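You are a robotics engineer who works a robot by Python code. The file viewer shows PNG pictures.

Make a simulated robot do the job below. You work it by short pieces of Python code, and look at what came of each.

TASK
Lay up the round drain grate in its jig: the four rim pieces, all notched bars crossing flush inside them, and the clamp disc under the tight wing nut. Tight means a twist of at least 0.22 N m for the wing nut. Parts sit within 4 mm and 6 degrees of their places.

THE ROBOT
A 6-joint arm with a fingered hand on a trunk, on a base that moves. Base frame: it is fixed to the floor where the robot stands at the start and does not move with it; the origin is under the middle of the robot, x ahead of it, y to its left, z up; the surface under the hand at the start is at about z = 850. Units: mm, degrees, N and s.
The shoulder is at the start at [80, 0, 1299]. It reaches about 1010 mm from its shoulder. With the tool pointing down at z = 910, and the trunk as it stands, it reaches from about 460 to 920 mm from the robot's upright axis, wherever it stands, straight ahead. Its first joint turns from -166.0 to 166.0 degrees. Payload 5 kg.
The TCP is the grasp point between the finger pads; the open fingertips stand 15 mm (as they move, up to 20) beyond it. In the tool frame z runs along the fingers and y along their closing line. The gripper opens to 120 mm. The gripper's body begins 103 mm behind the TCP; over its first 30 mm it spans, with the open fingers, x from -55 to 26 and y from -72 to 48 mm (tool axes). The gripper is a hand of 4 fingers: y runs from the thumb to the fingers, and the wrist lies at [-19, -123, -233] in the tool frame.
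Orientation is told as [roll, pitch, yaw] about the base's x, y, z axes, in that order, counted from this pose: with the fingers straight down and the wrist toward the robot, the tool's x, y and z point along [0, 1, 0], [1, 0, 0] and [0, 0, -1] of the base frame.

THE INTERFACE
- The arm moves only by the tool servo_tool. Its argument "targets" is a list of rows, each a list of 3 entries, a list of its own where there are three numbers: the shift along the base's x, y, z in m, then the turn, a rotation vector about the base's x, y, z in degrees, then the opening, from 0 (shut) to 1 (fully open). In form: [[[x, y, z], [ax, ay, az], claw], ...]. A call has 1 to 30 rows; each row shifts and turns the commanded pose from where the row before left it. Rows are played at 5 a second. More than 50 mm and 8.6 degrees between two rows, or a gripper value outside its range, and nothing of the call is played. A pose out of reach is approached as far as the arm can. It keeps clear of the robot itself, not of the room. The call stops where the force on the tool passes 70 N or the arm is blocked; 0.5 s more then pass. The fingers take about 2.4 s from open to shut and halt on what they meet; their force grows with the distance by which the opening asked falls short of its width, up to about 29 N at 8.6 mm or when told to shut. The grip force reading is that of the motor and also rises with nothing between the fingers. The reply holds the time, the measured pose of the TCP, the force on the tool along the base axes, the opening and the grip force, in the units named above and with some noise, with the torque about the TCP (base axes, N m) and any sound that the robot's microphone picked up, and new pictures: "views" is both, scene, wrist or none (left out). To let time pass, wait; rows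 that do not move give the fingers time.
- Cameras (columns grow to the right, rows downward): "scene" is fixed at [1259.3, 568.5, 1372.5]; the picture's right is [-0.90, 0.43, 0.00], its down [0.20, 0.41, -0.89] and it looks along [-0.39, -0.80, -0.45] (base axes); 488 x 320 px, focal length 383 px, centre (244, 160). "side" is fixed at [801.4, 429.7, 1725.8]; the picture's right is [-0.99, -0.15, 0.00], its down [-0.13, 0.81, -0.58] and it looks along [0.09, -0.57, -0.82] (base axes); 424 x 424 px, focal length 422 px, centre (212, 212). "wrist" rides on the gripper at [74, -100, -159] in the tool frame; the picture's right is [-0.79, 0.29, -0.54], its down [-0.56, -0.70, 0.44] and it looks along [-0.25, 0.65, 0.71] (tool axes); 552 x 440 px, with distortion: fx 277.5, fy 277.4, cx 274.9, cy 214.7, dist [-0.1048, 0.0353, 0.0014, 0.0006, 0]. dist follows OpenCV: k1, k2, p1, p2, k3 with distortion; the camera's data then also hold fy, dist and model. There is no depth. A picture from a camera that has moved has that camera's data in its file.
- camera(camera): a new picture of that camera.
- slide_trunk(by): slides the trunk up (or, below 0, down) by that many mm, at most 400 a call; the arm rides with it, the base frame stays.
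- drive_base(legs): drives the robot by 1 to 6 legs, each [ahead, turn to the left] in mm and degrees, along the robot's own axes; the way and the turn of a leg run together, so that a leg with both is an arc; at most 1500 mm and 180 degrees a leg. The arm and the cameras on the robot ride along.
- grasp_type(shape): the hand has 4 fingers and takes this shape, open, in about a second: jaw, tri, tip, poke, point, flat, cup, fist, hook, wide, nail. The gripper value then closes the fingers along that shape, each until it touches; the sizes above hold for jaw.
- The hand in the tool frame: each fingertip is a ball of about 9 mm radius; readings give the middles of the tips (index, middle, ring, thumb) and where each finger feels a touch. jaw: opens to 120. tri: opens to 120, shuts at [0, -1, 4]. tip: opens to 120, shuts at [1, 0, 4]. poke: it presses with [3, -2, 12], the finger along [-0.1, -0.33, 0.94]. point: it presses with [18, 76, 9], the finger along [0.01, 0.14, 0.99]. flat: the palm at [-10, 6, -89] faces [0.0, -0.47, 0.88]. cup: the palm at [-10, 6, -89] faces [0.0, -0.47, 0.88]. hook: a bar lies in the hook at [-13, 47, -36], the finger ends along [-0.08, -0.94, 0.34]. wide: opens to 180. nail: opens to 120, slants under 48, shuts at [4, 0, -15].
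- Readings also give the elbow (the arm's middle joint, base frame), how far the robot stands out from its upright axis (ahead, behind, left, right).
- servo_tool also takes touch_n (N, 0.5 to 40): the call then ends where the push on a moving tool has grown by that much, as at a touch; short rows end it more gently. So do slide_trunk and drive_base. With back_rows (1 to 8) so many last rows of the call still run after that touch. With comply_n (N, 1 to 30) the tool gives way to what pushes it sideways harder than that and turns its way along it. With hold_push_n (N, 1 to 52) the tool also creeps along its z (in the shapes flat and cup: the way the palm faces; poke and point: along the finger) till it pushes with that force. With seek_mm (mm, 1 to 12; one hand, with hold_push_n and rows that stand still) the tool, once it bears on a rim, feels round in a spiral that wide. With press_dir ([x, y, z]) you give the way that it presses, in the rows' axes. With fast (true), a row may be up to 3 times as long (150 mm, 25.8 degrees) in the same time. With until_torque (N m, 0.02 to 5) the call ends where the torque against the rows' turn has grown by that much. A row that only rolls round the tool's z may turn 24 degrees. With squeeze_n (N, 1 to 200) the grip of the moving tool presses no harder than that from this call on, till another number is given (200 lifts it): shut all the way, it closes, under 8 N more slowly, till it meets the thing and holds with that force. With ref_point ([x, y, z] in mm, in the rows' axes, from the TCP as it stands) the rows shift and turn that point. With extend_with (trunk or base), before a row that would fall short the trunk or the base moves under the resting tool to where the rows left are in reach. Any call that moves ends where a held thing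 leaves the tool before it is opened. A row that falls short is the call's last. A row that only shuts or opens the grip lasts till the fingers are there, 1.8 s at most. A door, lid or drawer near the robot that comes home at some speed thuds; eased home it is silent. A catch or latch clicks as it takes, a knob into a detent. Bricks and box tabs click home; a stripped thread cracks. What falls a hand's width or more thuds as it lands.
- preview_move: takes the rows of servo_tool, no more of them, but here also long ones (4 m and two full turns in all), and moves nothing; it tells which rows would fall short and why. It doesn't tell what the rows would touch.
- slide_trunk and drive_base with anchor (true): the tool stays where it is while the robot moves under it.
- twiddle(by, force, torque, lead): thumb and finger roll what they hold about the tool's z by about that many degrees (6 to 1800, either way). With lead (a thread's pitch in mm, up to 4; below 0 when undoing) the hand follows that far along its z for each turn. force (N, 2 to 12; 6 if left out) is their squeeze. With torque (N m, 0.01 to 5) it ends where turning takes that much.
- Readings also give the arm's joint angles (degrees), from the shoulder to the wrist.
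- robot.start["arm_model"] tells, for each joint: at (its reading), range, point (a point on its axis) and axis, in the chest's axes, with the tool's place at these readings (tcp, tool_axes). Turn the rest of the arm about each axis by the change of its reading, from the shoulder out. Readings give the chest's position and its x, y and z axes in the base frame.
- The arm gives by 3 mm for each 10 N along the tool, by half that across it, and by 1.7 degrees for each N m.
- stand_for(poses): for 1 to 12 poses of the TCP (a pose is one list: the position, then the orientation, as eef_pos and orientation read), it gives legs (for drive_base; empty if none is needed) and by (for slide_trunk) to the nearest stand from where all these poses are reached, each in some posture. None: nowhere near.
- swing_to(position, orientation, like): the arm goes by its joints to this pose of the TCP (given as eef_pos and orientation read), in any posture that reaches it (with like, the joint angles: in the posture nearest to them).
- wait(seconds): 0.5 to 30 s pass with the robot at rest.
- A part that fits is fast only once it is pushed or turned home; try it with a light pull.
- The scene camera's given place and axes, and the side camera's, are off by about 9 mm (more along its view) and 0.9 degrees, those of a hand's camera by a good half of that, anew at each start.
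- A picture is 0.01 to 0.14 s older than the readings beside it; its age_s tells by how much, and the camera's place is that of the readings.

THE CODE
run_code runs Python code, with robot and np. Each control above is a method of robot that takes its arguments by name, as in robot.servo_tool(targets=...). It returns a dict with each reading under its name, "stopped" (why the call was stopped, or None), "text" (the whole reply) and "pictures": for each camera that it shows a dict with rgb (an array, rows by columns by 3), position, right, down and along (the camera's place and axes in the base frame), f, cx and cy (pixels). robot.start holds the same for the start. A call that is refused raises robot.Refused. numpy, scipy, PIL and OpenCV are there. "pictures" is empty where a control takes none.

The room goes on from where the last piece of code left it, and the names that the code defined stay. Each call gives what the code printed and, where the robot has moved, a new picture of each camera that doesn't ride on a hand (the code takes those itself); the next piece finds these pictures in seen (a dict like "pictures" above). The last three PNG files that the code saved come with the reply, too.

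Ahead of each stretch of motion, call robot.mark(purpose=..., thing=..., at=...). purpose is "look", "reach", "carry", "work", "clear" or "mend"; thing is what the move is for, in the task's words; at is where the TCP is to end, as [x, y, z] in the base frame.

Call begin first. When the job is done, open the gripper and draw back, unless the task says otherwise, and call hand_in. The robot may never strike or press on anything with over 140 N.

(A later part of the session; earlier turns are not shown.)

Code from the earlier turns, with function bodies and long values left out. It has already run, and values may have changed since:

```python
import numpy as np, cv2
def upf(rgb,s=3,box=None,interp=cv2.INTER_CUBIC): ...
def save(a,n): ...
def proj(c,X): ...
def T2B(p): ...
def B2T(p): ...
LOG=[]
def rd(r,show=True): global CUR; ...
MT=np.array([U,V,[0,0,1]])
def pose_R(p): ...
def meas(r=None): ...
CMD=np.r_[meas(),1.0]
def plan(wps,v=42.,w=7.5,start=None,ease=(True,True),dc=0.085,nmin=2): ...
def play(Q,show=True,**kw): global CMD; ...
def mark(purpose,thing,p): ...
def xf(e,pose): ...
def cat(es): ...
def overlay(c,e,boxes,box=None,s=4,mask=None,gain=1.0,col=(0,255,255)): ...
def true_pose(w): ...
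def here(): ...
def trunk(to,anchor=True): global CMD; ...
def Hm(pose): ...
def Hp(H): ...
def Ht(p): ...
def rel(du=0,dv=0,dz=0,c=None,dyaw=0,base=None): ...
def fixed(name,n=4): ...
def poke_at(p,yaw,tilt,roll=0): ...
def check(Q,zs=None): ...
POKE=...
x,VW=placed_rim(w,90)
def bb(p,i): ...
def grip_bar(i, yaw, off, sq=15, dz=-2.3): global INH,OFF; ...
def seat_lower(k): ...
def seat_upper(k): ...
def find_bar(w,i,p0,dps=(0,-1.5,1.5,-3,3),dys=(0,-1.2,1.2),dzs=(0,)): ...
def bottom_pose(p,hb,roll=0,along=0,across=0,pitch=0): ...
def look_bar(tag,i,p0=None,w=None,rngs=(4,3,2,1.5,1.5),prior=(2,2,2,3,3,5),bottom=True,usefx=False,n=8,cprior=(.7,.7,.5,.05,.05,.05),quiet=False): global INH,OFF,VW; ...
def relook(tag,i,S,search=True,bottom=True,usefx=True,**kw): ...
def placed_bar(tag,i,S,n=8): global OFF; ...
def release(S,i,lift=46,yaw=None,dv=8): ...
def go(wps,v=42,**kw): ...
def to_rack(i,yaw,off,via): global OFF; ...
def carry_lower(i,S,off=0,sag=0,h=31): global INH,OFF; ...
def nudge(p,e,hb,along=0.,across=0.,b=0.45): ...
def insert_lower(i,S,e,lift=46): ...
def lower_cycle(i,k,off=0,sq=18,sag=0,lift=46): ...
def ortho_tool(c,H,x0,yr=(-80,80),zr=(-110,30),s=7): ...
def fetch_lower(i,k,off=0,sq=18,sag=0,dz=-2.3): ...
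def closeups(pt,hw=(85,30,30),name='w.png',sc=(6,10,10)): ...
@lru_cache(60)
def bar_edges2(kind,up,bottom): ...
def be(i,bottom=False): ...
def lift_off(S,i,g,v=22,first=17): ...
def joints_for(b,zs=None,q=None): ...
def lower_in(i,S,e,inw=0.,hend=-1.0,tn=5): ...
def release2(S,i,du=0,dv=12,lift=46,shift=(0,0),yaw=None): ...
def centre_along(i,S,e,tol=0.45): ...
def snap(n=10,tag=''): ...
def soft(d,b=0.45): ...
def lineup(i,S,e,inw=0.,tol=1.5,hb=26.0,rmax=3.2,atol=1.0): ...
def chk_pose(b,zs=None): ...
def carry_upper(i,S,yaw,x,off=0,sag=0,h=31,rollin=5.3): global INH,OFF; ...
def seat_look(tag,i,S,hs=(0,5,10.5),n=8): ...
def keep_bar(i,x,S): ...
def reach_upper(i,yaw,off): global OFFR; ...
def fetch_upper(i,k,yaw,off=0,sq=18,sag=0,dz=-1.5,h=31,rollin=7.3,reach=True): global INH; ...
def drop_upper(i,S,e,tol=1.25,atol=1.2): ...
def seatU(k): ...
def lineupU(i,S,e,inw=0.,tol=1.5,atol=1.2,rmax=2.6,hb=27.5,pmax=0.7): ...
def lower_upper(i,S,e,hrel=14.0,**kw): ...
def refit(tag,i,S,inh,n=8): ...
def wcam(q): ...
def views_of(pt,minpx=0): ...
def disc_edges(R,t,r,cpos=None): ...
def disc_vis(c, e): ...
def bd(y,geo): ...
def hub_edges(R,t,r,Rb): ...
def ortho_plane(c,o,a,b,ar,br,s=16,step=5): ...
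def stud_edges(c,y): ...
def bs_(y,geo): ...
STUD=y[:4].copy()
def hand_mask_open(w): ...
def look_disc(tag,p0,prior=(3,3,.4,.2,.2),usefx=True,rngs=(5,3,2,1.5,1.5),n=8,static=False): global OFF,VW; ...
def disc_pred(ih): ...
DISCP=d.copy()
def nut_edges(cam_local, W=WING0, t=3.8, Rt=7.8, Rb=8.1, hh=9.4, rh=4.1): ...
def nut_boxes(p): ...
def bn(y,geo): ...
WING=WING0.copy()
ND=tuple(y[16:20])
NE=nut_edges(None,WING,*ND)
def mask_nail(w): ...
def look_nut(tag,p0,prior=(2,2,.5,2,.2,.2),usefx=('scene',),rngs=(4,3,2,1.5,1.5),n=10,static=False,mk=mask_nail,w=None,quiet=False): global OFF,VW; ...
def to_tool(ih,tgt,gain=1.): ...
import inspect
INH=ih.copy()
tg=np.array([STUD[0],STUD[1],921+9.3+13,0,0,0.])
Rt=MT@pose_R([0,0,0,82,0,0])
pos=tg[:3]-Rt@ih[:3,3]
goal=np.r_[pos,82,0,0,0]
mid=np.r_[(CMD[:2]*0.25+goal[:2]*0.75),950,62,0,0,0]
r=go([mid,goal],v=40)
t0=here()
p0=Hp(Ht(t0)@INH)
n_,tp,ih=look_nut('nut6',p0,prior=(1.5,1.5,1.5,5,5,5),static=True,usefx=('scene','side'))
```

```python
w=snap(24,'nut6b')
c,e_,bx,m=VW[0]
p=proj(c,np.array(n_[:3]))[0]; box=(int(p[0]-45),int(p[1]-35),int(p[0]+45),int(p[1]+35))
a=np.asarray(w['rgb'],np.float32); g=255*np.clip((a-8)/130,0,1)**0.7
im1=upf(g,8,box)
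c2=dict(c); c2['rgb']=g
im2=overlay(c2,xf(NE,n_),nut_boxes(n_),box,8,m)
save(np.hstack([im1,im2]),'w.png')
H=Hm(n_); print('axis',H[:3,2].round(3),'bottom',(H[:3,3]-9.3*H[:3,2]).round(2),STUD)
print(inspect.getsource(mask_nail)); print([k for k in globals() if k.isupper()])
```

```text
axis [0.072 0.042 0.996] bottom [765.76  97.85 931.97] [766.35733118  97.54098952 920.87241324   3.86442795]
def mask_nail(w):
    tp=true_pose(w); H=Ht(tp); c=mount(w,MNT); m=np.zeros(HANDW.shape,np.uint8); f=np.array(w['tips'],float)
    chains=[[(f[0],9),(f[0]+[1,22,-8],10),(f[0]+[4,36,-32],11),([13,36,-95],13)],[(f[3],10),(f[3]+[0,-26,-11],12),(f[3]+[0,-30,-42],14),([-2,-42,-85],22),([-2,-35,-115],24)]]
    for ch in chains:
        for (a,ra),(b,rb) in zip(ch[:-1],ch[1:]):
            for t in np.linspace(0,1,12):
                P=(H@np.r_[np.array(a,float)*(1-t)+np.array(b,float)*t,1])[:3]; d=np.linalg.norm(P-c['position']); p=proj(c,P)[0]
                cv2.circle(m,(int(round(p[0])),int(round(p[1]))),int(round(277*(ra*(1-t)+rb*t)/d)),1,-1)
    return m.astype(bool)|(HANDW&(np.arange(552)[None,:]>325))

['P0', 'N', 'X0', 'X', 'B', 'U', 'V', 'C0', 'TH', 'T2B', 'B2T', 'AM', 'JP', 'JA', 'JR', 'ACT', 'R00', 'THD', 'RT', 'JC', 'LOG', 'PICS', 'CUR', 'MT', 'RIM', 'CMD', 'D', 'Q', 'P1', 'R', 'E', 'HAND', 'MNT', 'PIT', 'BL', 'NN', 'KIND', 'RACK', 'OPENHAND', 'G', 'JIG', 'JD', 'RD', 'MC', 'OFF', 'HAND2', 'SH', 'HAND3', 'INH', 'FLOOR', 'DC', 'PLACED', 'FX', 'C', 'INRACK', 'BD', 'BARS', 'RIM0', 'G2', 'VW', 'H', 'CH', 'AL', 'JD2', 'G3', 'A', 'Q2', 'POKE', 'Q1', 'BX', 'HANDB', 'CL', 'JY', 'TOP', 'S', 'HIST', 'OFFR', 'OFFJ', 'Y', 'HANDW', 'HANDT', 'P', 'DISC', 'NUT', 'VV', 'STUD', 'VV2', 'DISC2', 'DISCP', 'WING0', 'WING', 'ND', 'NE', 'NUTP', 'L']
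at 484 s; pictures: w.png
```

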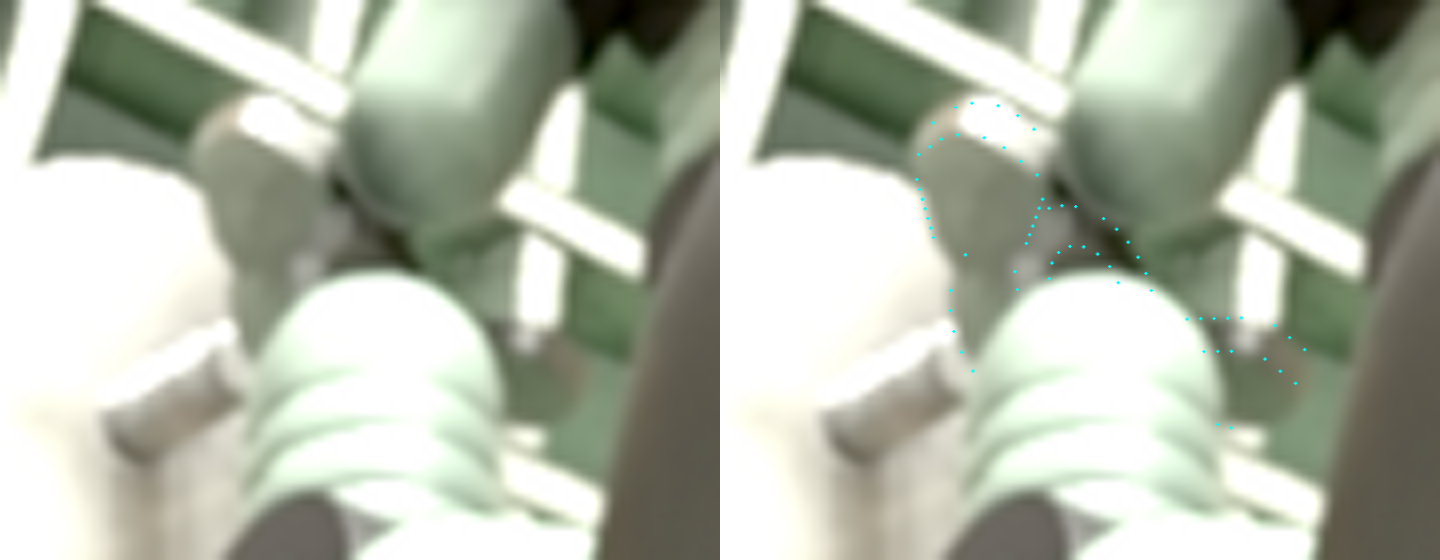

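```python
bot=np.array([4.72,-1.25,-2.4,1]); b=(Ht(tp)@bot)[:3]; print(b.round(2))
d=STUD[:2]-b[:2]; print(d)
p1=rel(d[0],d[1],-7); p2=rel(d[0],d[1],-19)
r=play(plan([p1,p2],v=2.5),touch_n=2.5)
t0=here(); print(t0.round(2),(Ht(t0)@bot)[:3].round(2))
```

```text
[765.75  98.25 931.98]
[ 0.60783842 -0.71202814]
t 487.0 pose [770.71, 97.98, 911.5, 82.05, -0.1, 0.2] err [-0.69, 0.92, -1.04, 0.05, -0.1, 0.2] F [0.6, -1.1, -0.1] M [0.01, 0.02, 0.02] gap 9.0 ff 6.3 tips [5.2, 14.8, -14.5] [3.2, -15.1, -18.0] ['touch: [[2.7, 7.4, -6.5], -, -, [5.0, -7.8, -7.5]]']
[771.52  98.01 911.46  82.04  -0.01   0.17] [766.67  97.43 913.87]
at 487 s; pictures: scene, side
```

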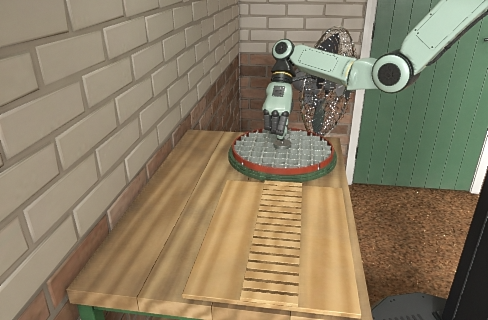

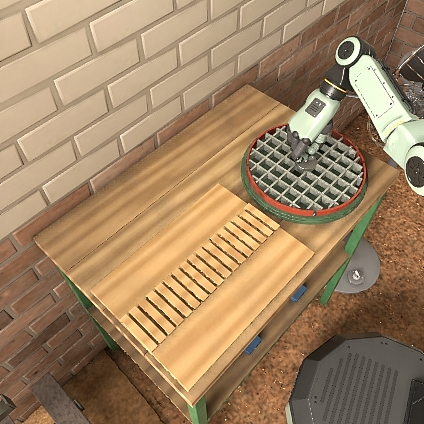

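```python
def nutview(n_,name='w.png',hw=(45,35),sc=8):
    c,e_,bx,m=VW[0]
    p=proj(c,np.array(n_[:3]))[0]; box=(int(p[0]-hw[0]),int(p[1]-hw[1]),int(p[0]+hw[0]),int(p[1]+hw[1]))
    a=np.asarray(c['rgb'],np.float32); g=255*np.clip((a-8)/190,0,1)**0.7
    c2=dict(c); c2['rgb']=g
    save(np.hstack([upf(g,sc,box),overlay(c2,xf(NE,n_),nut_boxes(n_),box,sc,m)]),name)
INH=ih.copy(); p0=Hp(Ht(here())@INH)
n_,tp,ih=look_nut('nut7',p0,prior=(1.5,1.5,1.5,5,5,5),static=True,usefx=('scene','side'),n=16)
closeups(n_); nutview(n_)
H=Hm(n_); print('axis',H[:3,2].round(3),'bottom',(H[:3,3]-9.3*H[:3,2]).round(2))
```

```text
nut7 nut [766.67  97.66 922.07 168.31  -2.7    3.09] n 65 med 0.36 cam [-0.59  0.24 -0.47] in tool [  4.16  -1.17 -11.07] axis [-0.047  0.051 -0.998] wing [ 0.997  0.065 -0.044]
axis [0.057 0.043 0.997] bottom [766.14  97.26 912.8 ]
at 487 s; pictures: f.png, w.png
```

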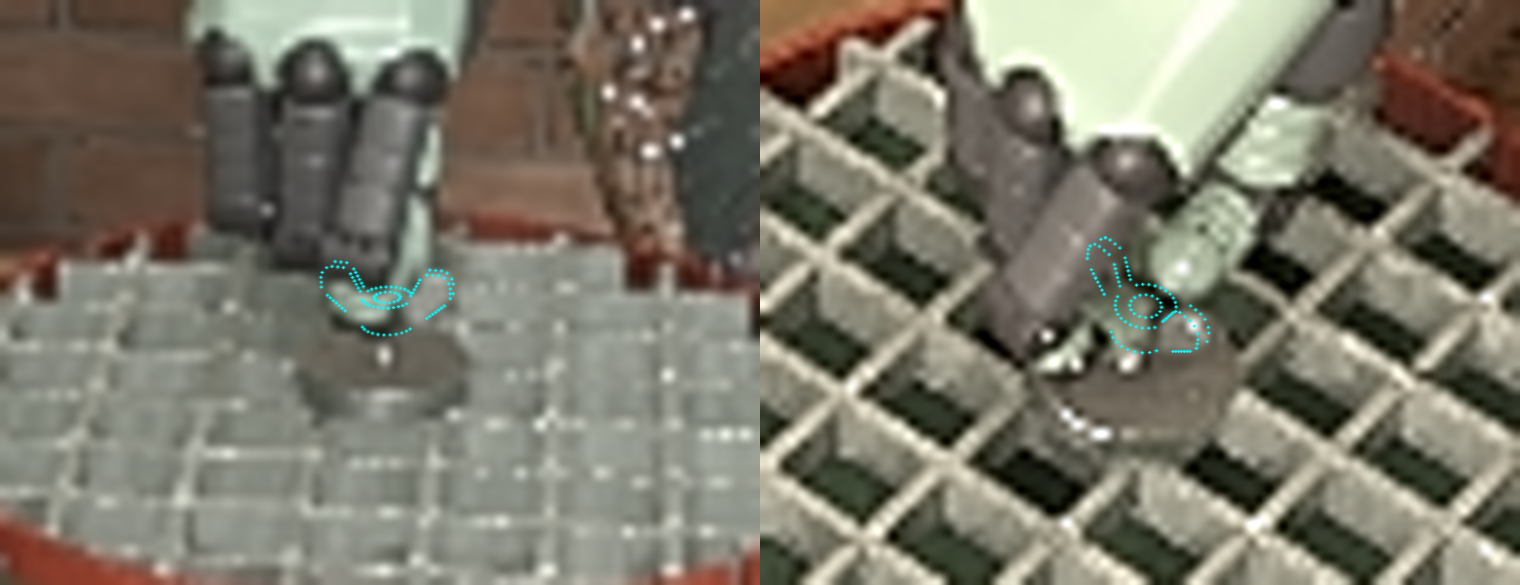

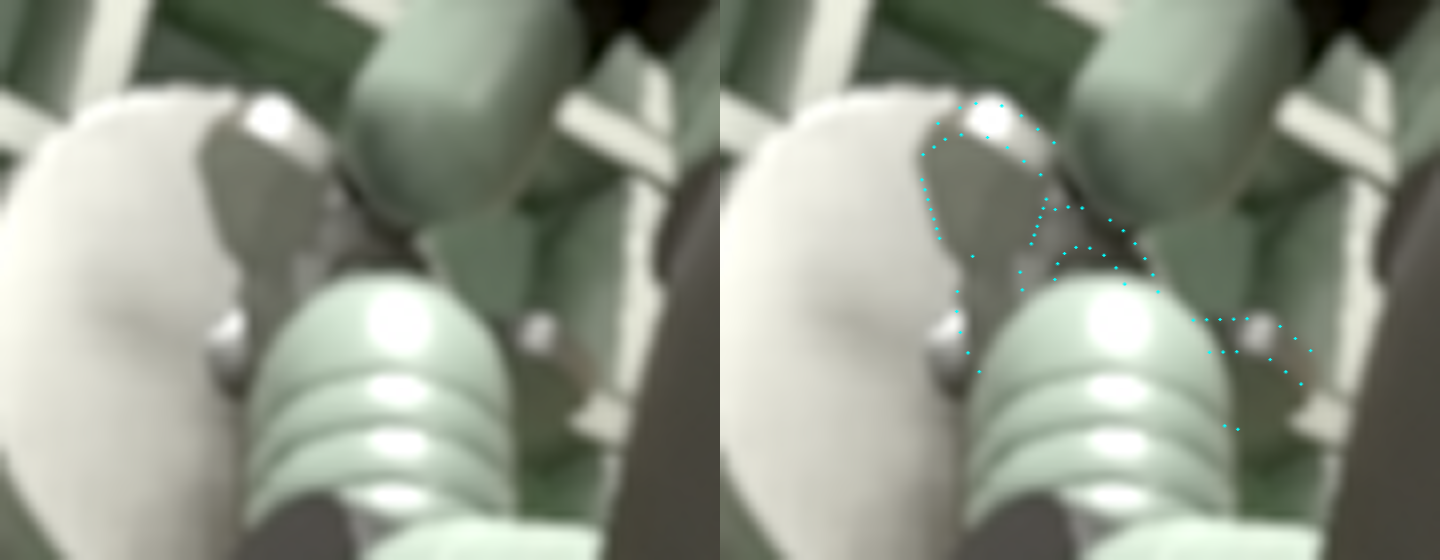

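```python
r=play(plan([rel(0,0,-13)],v=1.8),touch_n=2.5)
INH=ih.copy(); p0=Hp(Ht(here())@INH)
n_,tp,ih=look_nut('nut8',p0,prior=(1.5,1.5,1.5,5,5,5),static=True,usefx=('scene','side'),n=16)
closeups(n_); nutview(n_)
H=Hm(n_); print('axis',H[:3,2].round(3),'bottom',(H[:3,3]-9.3*H[:3,2]).round(2),tp.round(2))
```

```text
t 488.8 pose [771.17, 95.88, 904.2, 82.05, -0.1, 0.2] err [-0.23, -1.19, 4.66, 0.05, -0.1, 0.2] F [1.0, 0.3, 0.1] M [0.04, 0.04, -0.04] gap 9.8 ff 5.7 tips [5.2, 14.8, -14.5] [3.2, -15.1, -18.0] ['touch: [[4.0, 7.1, -8.1], -, -, [5.1, -8.0, -7.4]]', "stopped in row 6: the force on the tool changed by as much as was asked; the commanded pose now lies on the row's line, as far along as the tool got"]
nut8 nut [767.02  97.76 915.59 169.8   -2.13   1.28] n 63 med 0.42 cam [ 0.25  1.04 -0.08] in tool [  4.4   -0.54 -10.58] axis [-0.034  0.019 -0.999] wing [ 0.999  0.037 -0.034]
axis [0.041 0.015 0.999] bottom [766.65  97.62 906.3 ] [771.41  97.66 904.99  81.91  -0.09   0.21]
at 489 s; pictures: scene, side, f.png, w.png
```

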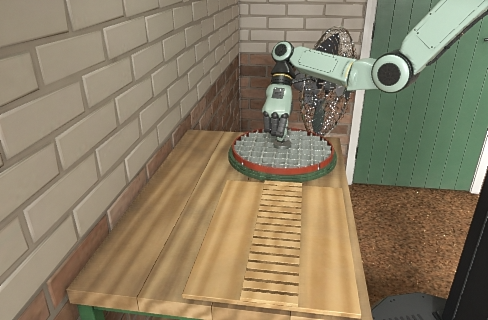

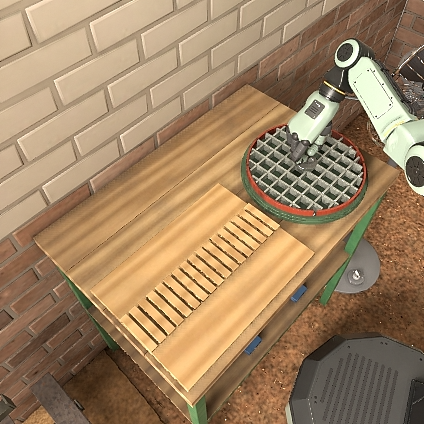

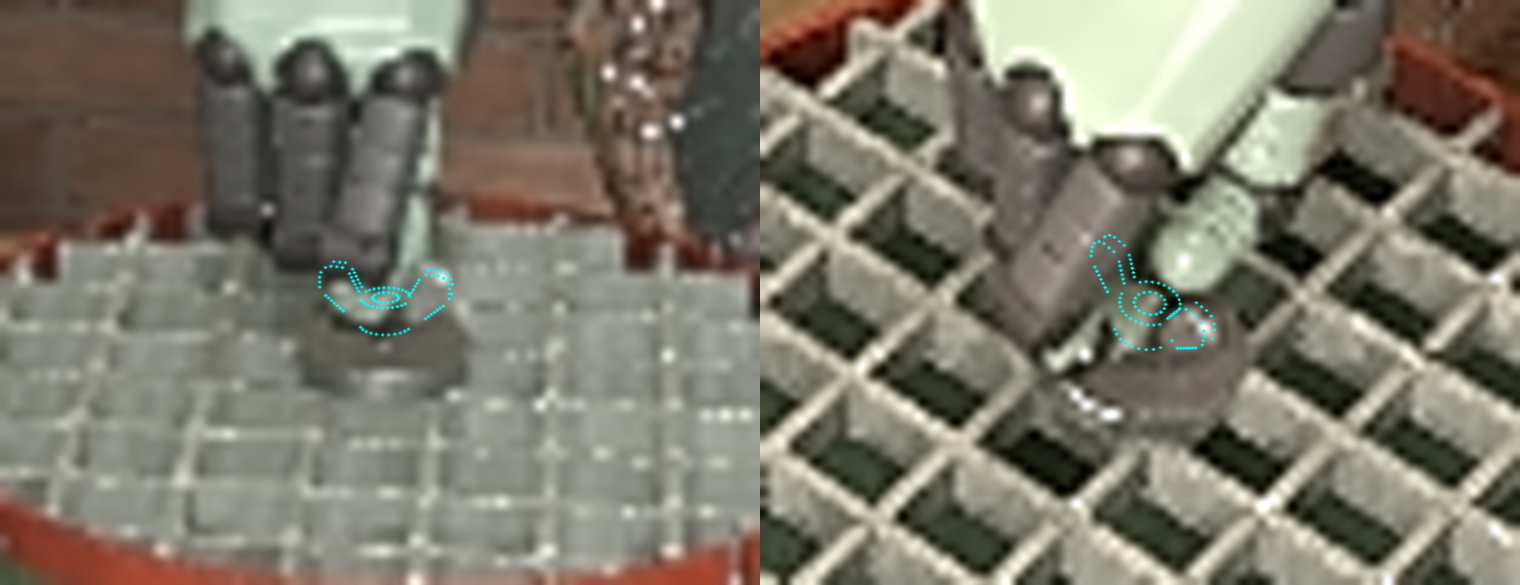

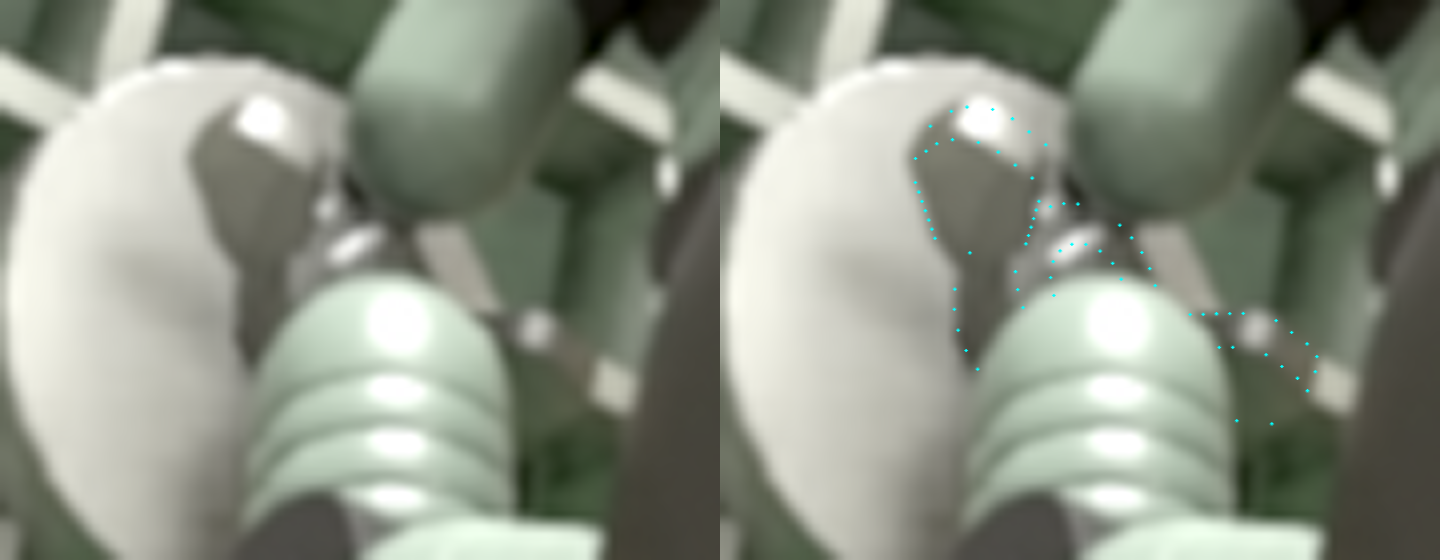

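```python
def prof(total,w):
    n=3
    while True:
        wt=np.ones(n); wt[0]=min(wt[0],.4); wt[1]=min(wt[1],.75); wt[-1]=min(wt[-1],.3); wt[-2]=min(wt[-2],.65)
        if wt.sum()*w>=abs(total): break
        n+=1
    return total*wt/wt.sum()
def report(r):
    extra=[l for l in r['text'].split('\n') if not any(l.startswith(k) for k in ('clock','eef_pos','orientation','contact_force','moment','finger_gap','finger_force','shape','fingertips','joint','elbow','trunk','robot x','stands','chest','stops so far'))]
    print('t %.1f'%r['clock'],'pose',meas().round(2).tolist(),'F',B2T(r['contact_force']).round(1).tolist(),'M',B2T(r['moment']).round(2).tolist(),'gap',r['finger_gap'],'ff',r['finger_force'],'tips',r['fingertips'][0],r['fingertips'][3],extra)
def stroke(deg,ax,w=14,c=0.,**kw):
    """turn about the vertical through tool point ax"""
    global CMD
    ref=pose_R(CMD)@np.array(ax,float)
    rows=[[[0,0,0],[0,0,float(a)],c] for a in prof(deg,w)]
    r=rd(robot.servo_tool(targets=rows,ref_point=[float(x) for x in ref],**kw),False)
    CMD=np.r_[meas(),c]; report(r); return r
print(pose_R(CMD)@np.array([4.4,-.5,0]), T2B(STUD[:3])-T2B(tp[:3]))
rows=[[[0,0,0],[0,0,float(a)],0] for a in prof(-180,8)]
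print(robot.preview_move(targets=rows)['text'])
```

```text
[-3.59986864  2.57889169  0.01623151] [-4.25021606  2.74111308 15.87957479]
every row is in reach
fingertips at the last pose, as now bent (base frame): [[687.0, -365.0, 920.0], [686.0, -342.0, 974.0], [671.0, -326.0, 983.0], [705.0, -343.0, 922.0]]
at 489 s; pictures: scene, side
```

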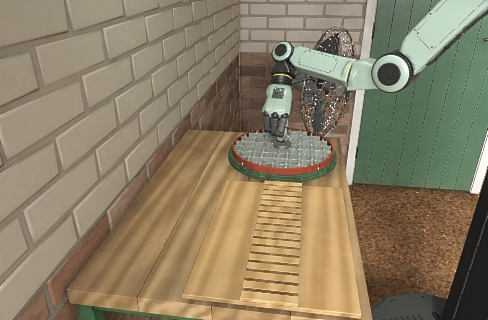

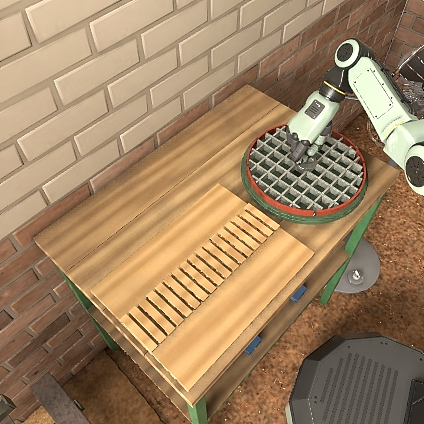

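```python
mark('work','wing nut',[STUD[0]-4.4,STUD[1],903])
r=stroke(-180,(4.5,-0.5,0),w=10,hold_push_n=3,until_torque=0.15)
INH=ih.copy(); p0=Hp(Ht(here())@INH)
n_,tp,ih=look_nut('nut9',p0,prior=(1.5,1.5,1.5,8,5,5),static=True,usefx=('scene','side'),n=16)
closeups(n_); nutview(n_)
H=Hm(n_); print('axis',H[:3,2].round(3),'bottom',(H[:3,3]-9.3*H[:3,2]).round(2),tp.round(2))
```

```text
t 493.2 pose [760.09, 97.43, 904.3, -98.25, 0.1, 0.3] F [-2.6, 1.4, 3.0] M [0.02, -0.03, 0.04] gap 9.4 ff 7.0 tips [4.6, 13.3, -15.2] [3.2, -15.1, -18.0] ['touch: [[3.7, 7.6, -7.5], -, -, [4.5, -8.7, -8.3]]']
nut9 nut [764.91  96.79 913.64 -16.43  -0.12   4.61] n 46 med 0.45 cam [-0.49  0.67  1.09] in tool [ 5.51  0.03 -9.81] axis [-0.01   0.081 -0.997] wing [0.99  0.145 0.002]
axis [-0.025 -0.077  0.997] bottom [765.14  97.5  904.37] [759.5   97.57 903.81 -98.12   0.11   0.22]
at 493 s; pictures: scene, side, f.png, w.png
```

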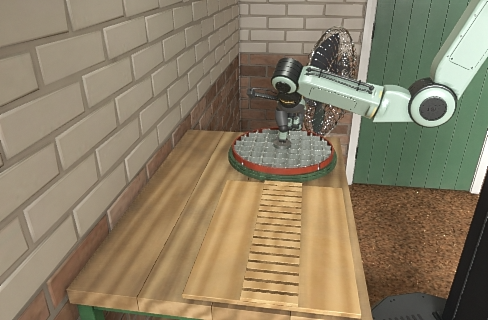

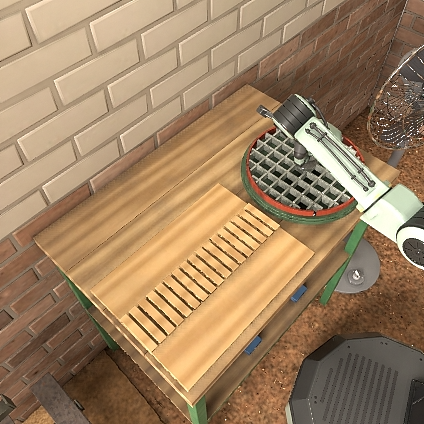

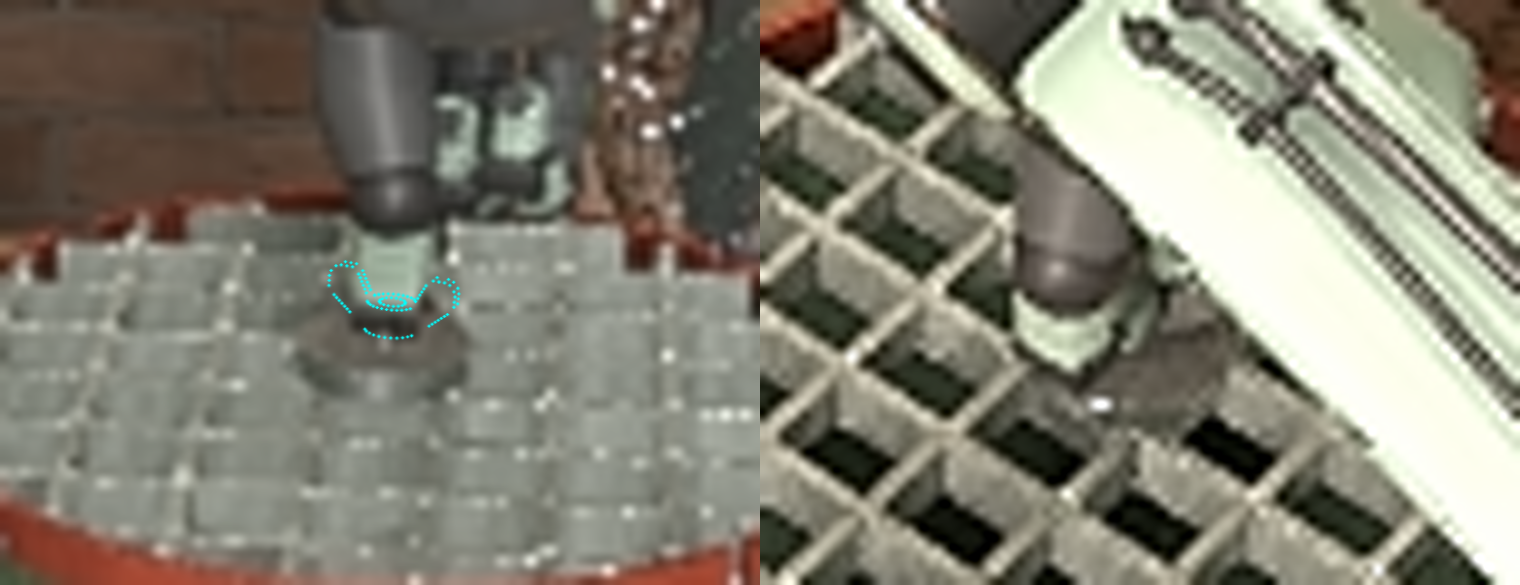

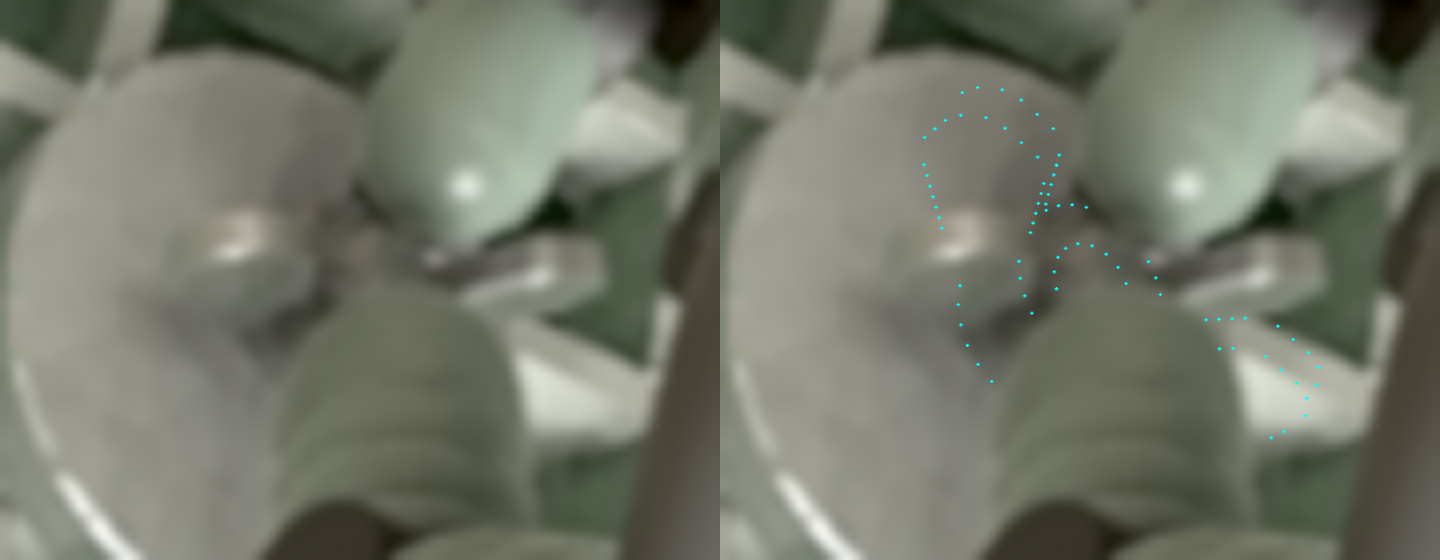

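```python
def on_stud(tag,z0,yaws,w=None,mk=mask_nail,usefx=(),zp=1.5):
    w=w or snap(16,tag); res=[]
    for yw in yaws:
        n_,tp,ih=look_nut(tag,np.array([STUD[0],STUD[1],z0,yw,0,0.]),prior=(.25,.25,zp,8,.3,.3),static=True,usefx=usefx,w=w,quiet=True,mk=mk)
        res.append((w['nb'],w['mb'],n_,tp,ih,VW)); print(yw,n_.round(2),w['nb'],round(w['mb'],2),ih[:3,3].round(2),w['dc'][:3].round(2))
    return res
res=on_stud('nut9b',914.5,(20,30,40,50))
```

```text
20 [766.23  97.64 915.06  22.13   0.     0.02] 68 0.3 [  6.68  -1.02 -11.25] [-0.46  0.65  1.07]
30 [766.22  97.55 917.14  33.81  -0.02  -0.03] 53 0.39 [  6.68  -0.91 -13.33] [-0.46  0.66  1.06]
40 [766.35  97.49 915.68  44.64   0.     0.02] 37 0.65 [  6.84  -0.87 -11.86] [-0.49  0.67  1.08]
50 [766.28  97.51 916.58  49.45  -0.01  -0.01] 32 0.56 [  6.76  -0.89 -12.78] [-0.47  0.66  1.06]
at 493 s; pictures: none, as the robot has not moved
```

```python
nb,mb,n_,tp,ih,VW=res[0]; nutview(n_); print(tp.round(2))
```

```text
[759.52  97.55 903.79 -98.12   0.11   0.22]
at 493 s; pictures: w.png
```

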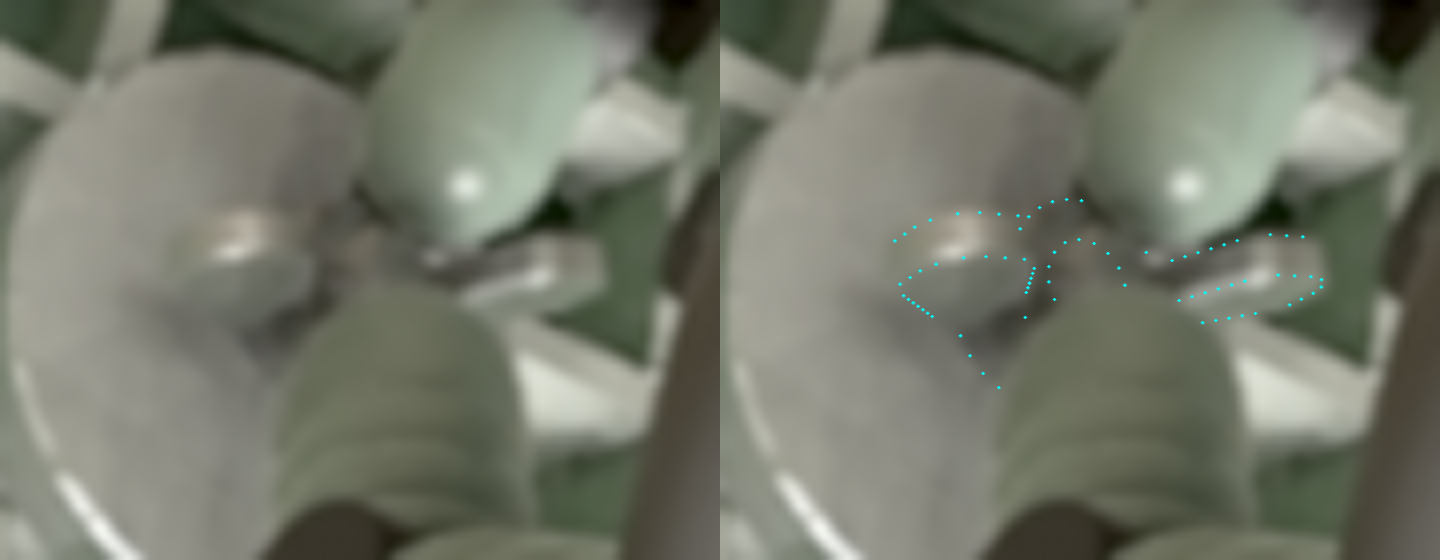

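```python
print(np.round(WING,1)); print(ND)
for L in LOG:
    if L.get('shape')=='poke': print(L['clock'],L['finger_gap'],L['fingertips'],L.get('touch'),B2T(L['contact_force']).round(1))
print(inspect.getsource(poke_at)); print(type(POKE),getattr(POKE,'shape',None))
save((POKE*255).astype(np.uint8),'m.png')
```

```text
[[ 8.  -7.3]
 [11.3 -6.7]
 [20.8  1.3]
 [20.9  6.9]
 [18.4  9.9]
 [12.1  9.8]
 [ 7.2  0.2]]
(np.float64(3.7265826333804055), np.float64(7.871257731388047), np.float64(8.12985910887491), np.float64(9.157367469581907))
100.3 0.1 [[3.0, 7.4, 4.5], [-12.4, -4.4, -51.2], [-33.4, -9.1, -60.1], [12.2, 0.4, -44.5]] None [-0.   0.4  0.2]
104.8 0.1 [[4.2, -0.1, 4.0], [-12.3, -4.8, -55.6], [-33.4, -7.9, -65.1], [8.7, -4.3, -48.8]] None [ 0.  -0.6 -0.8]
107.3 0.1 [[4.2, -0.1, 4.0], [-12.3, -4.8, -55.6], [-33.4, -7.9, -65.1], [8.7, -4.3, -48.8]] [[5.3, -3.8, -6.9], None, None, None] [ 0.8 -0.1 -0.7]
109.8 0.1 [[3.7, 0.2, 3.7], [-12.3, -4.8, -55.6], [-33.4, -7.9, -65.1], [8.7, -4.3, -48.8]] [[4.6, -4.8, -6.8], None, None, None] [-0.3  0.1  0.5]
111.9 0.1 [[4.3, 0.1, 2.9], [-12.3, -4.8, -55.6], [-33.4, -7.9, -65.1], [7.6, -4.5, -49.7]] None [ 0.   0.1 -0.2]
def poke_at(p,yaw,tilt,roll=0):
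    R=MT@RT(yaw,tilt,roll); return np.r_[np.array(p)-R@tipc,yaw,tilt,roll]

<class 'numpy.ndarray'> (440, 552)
at 493 s; pictures: m.png
```

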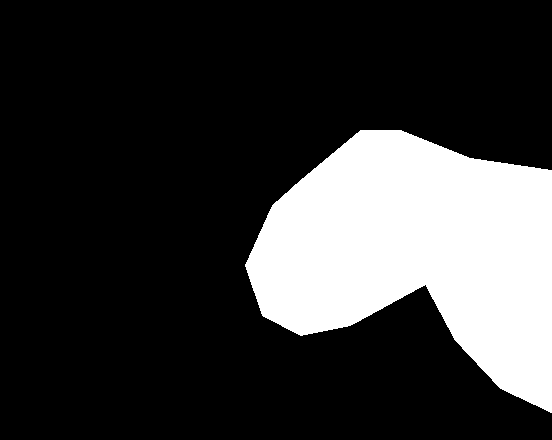

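```python
r=play([rel(dz=1.2,du=0.6),rel(dz=2.4,du=1.2),rel(dz=3.2,du=1.5),rel(dz=3.2,du=1.5),rel(dz=3.2,du=1.5)])
res=on_stud('nut10',916,(22,))
nb,mb,n_,tp,ih,VW=res[0]; nutview(n_); print(tp.round(2))
```

```text
t 494.2 pose [760.59, 97.04, 907.0, -98.15, -0.0, -0.1] err [-1.0, -0.38, -0.5, 0.1, -0.1, -0.4] F [-3.6, -0.4, -1.3] M [-0.02, -0.03, 0.02] gap 8.0 ff 6.8 tips [4.6, 13.3, -15.2] [2.8, -15.2, -15.9] ['mean force: [-3.21, 3.92, -2.37]', 'touch: [[3.4, 6.5, -6.8], -, -, [4.1, -8.5, -6.9]]']
22 [766.22  97.69 915.47  21.91  -0.02  -0.  ] 73 0.35 [  5.85  -1.7  -10.6 ] [-0.5  -0.03 -0.35]
[760.17  96.82 904.88 -98.17   0.14  -0.07]
at 494 s; pictures: scene, side, w.png
```

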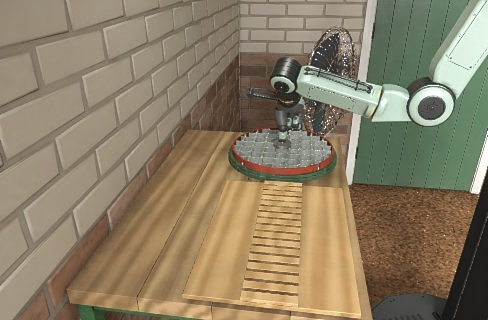

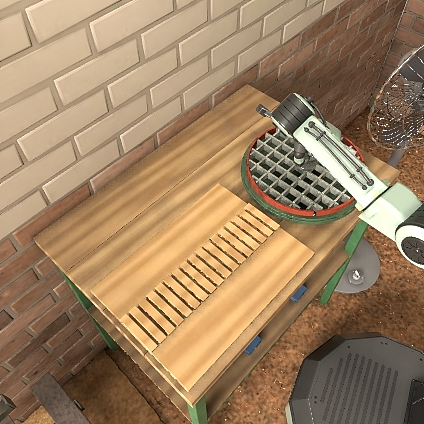

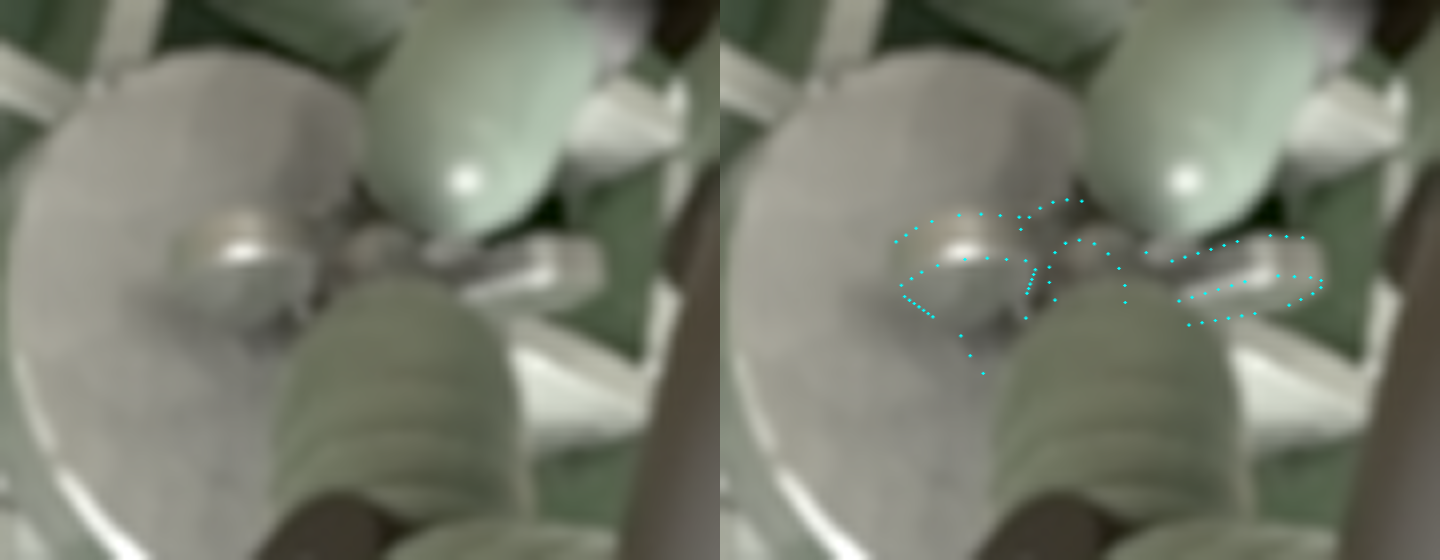

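```python
TIPC=np.array([4.2,-0.1,4.0]); RS=18.5
def tip_pose(ang,z,yaw=0.,R_=RS,c=1.0):
    p=np.array([STUD[0]+R_*np.cos(np.radians(ang)),STUD[1]+R_*np.sin(np.radians(ang)),z])
    return np.r_[p-MT@pose_R([0,0,0,yaw,0,0])@TIPC,yaw,0,0,c]
s0=tip_pose(95,946,c=0.2); print(s0)
mark('reach','wing nut',tip_pose(95,917.5))
Q=np.vstack([[rel(c=0.1),rel(c=0.2),rel(c=0.2)],plan([rel(dz=20,c=0.2),np.r_[(CMD[:2]+s0[:2])/2,944,-65,0,0,0.2],s0],v=12,w=8.3,start=rel(c=0.2))])
print(check(Q)); r=play(Q)
r=rd(robot.grasp_type(shape='poke'),False); CMD[6]=1.0; report(r)
w=snap(10,'poke1'); save(upf(w['rgb'],2),'w.png'); print(true_pose(w).round(2))
```

```text
[764.84494994 111.77059143 950.           0.           0.           0.           0.2       ]
n 20 q4min 89 q6min -105 arm-over-bench 157 fan 114 err 0.0
t 499.6 pose [766.88, 112.54, 948.3, 0.15, -0.2, -0.1] err [2.03, 0.77, -1.7, 0.15, -0.2, -0.1] F [0.3, 0.3, -0.4] M [-0.05, -0.02, 0.01] gap 23.8 ff 0.1 tips [3.4, 20.8, -15.1] [2.9, -22.5, -16.7] []
t 501.2 pose [766.43, 112.48, 948.4, 0.05, -0.3, -0.1] F [0.1, -0.4, -0.5] M [0.01, -0.01, -0.06] gap 0.1 ff 0.0 tips [2.9, 6.5, 5.2] [11.9, -0.3, -47.3] []
[766.53 111.71 948.86   0.12  -0.07  -0.06]
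at 501 s; pictures: scene, side, w.png
```

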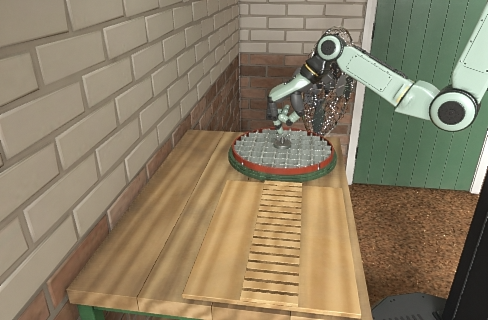

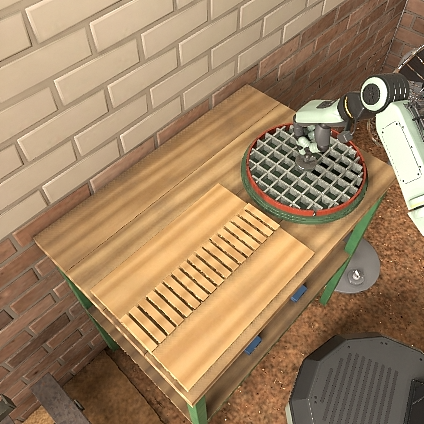

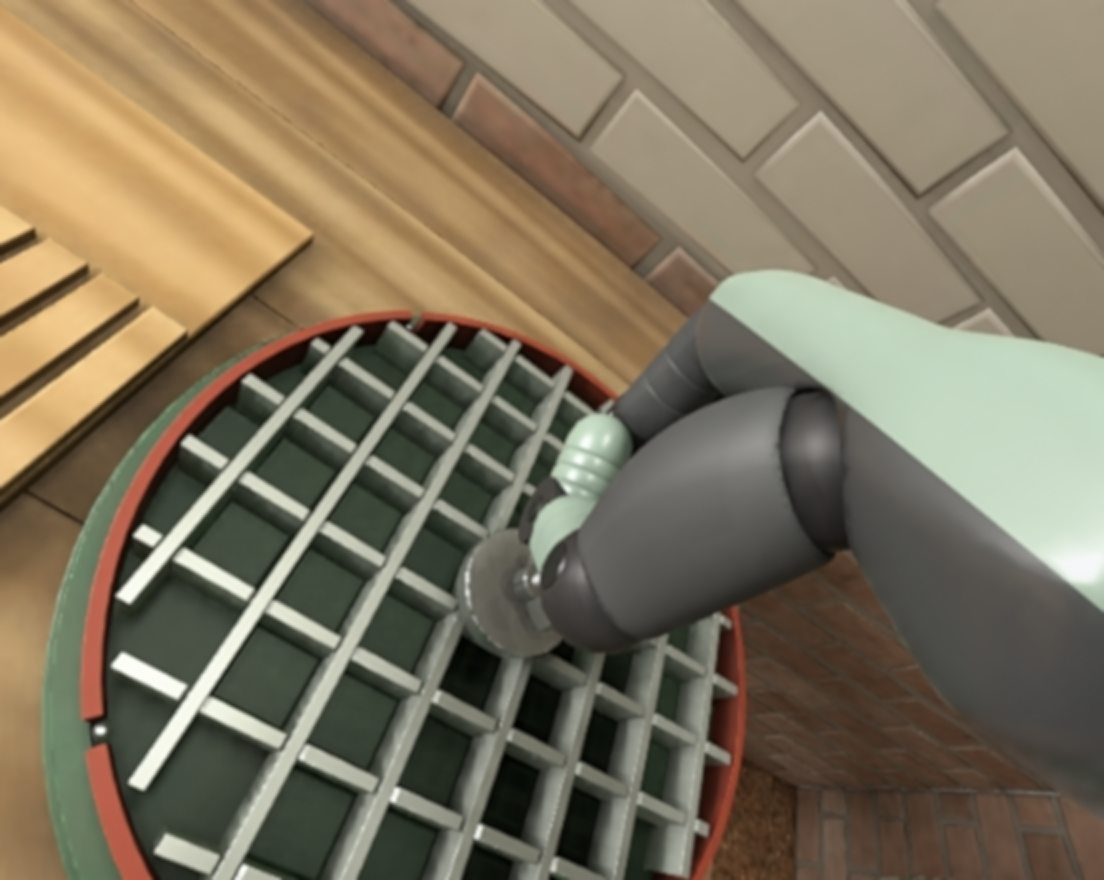

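```python
DE=xf(disc_edges(27.94,9.3,4.2),[DISCP[0],DISCP[1],DISCP[2],0,0,0]); DE={k:v[DE['k']==0] for k,v in DE.items()}
def fxview(n_,n=40,hw=16,sc=20,name='f.png'):
    ims=[];ims2=[]
    for k in ('scene','side'):
        c=fixed(k,n); p=proj(c,np.array([STUD[0],STUD[1],910.]))[0]; box=(int(p[0]-hw),int(p[1]-hw*.8),int(p[0]+hw),int(p[1]+hw*.8))
        ims.append(upf(c['rgb'],sc,box)); ims2.append(overlay(c,cat([xf(NE,n_),DE]),nut_boxes(n_),box,sc,None))
    h=min(a.shape[0] for a in ims); save(np.vstack([np.hstack([a[:h] for a in ims]),np.hstack([a[:h] for a in ims2])]),name)
fxview(n_)
```

```text
at 501 s; pictures: f.png
```

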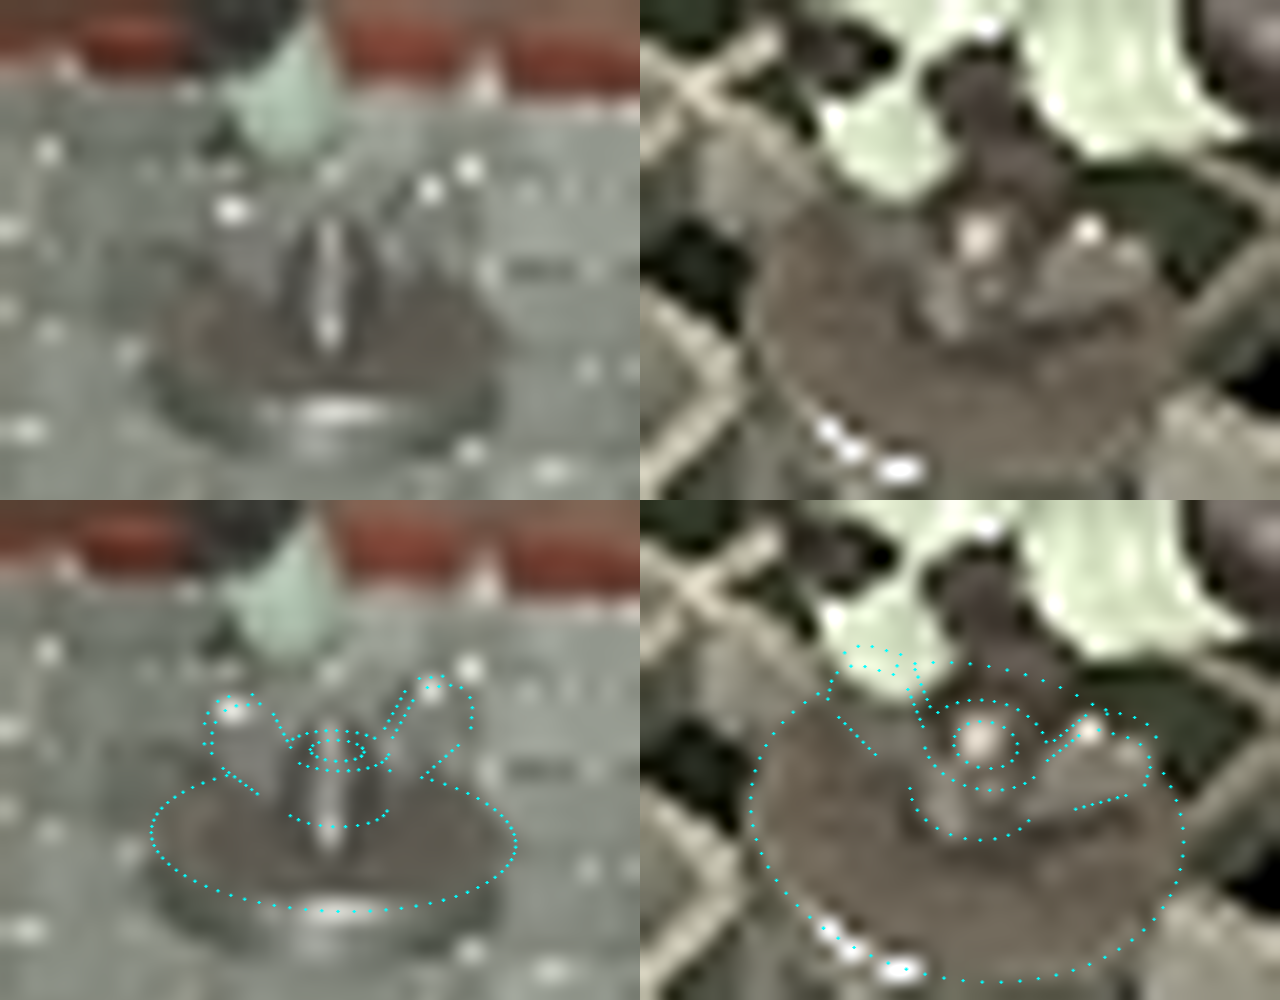

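```python
t0=here(); off=t0-CMD[:6]; print(off.round(2))
p=tip_pose(95,917.5); p[:3]-=0.7*off[:3]
r=play(plan([p],v=5),touch_n=3)
t0=here(); tipc_=np.array(r['fingertips'][0]); P_=(Ht(t0)@np.r_[tipc_,1])[:3]; d=P_[:2]-STUD[:2]
print((t0-CMD[:6]).round(2),(meas()-CMD[:6]).round(2),P_.round(2),np.hypot(*d).round(2),np.degrees(np.arctan2(d[1],d[0])).round(1))
fxview(n_,n=16,hw=20,sc=16)
```

```text
[ 1.68 -0.06 -1.14  0.12 -0.07 -0.06]
t 503.4 pose [766.25, 111.51, 920.9, 0.05, -0.4, -0.1] err [2.58, -0.3, -1.4, 0.05, -0.4, -0.1] F [-0.0, -0.1, 0.5] M [-0.01, 0.01, 0.01] gap 0.1 ff 0.0 tips [3.8, 1.1, 3.8] [7.4, -4.5, -47.7] []
[ 1.34  0.07 -2.41  0.07 -0.17 -0.07] [ 2.58 -0.3  -1.4   0.05 -0.4  -0.1 ] [766.09 115.68 916.08] 18.14 90.8
at 503 s; pictures: scene, side, f.png
```

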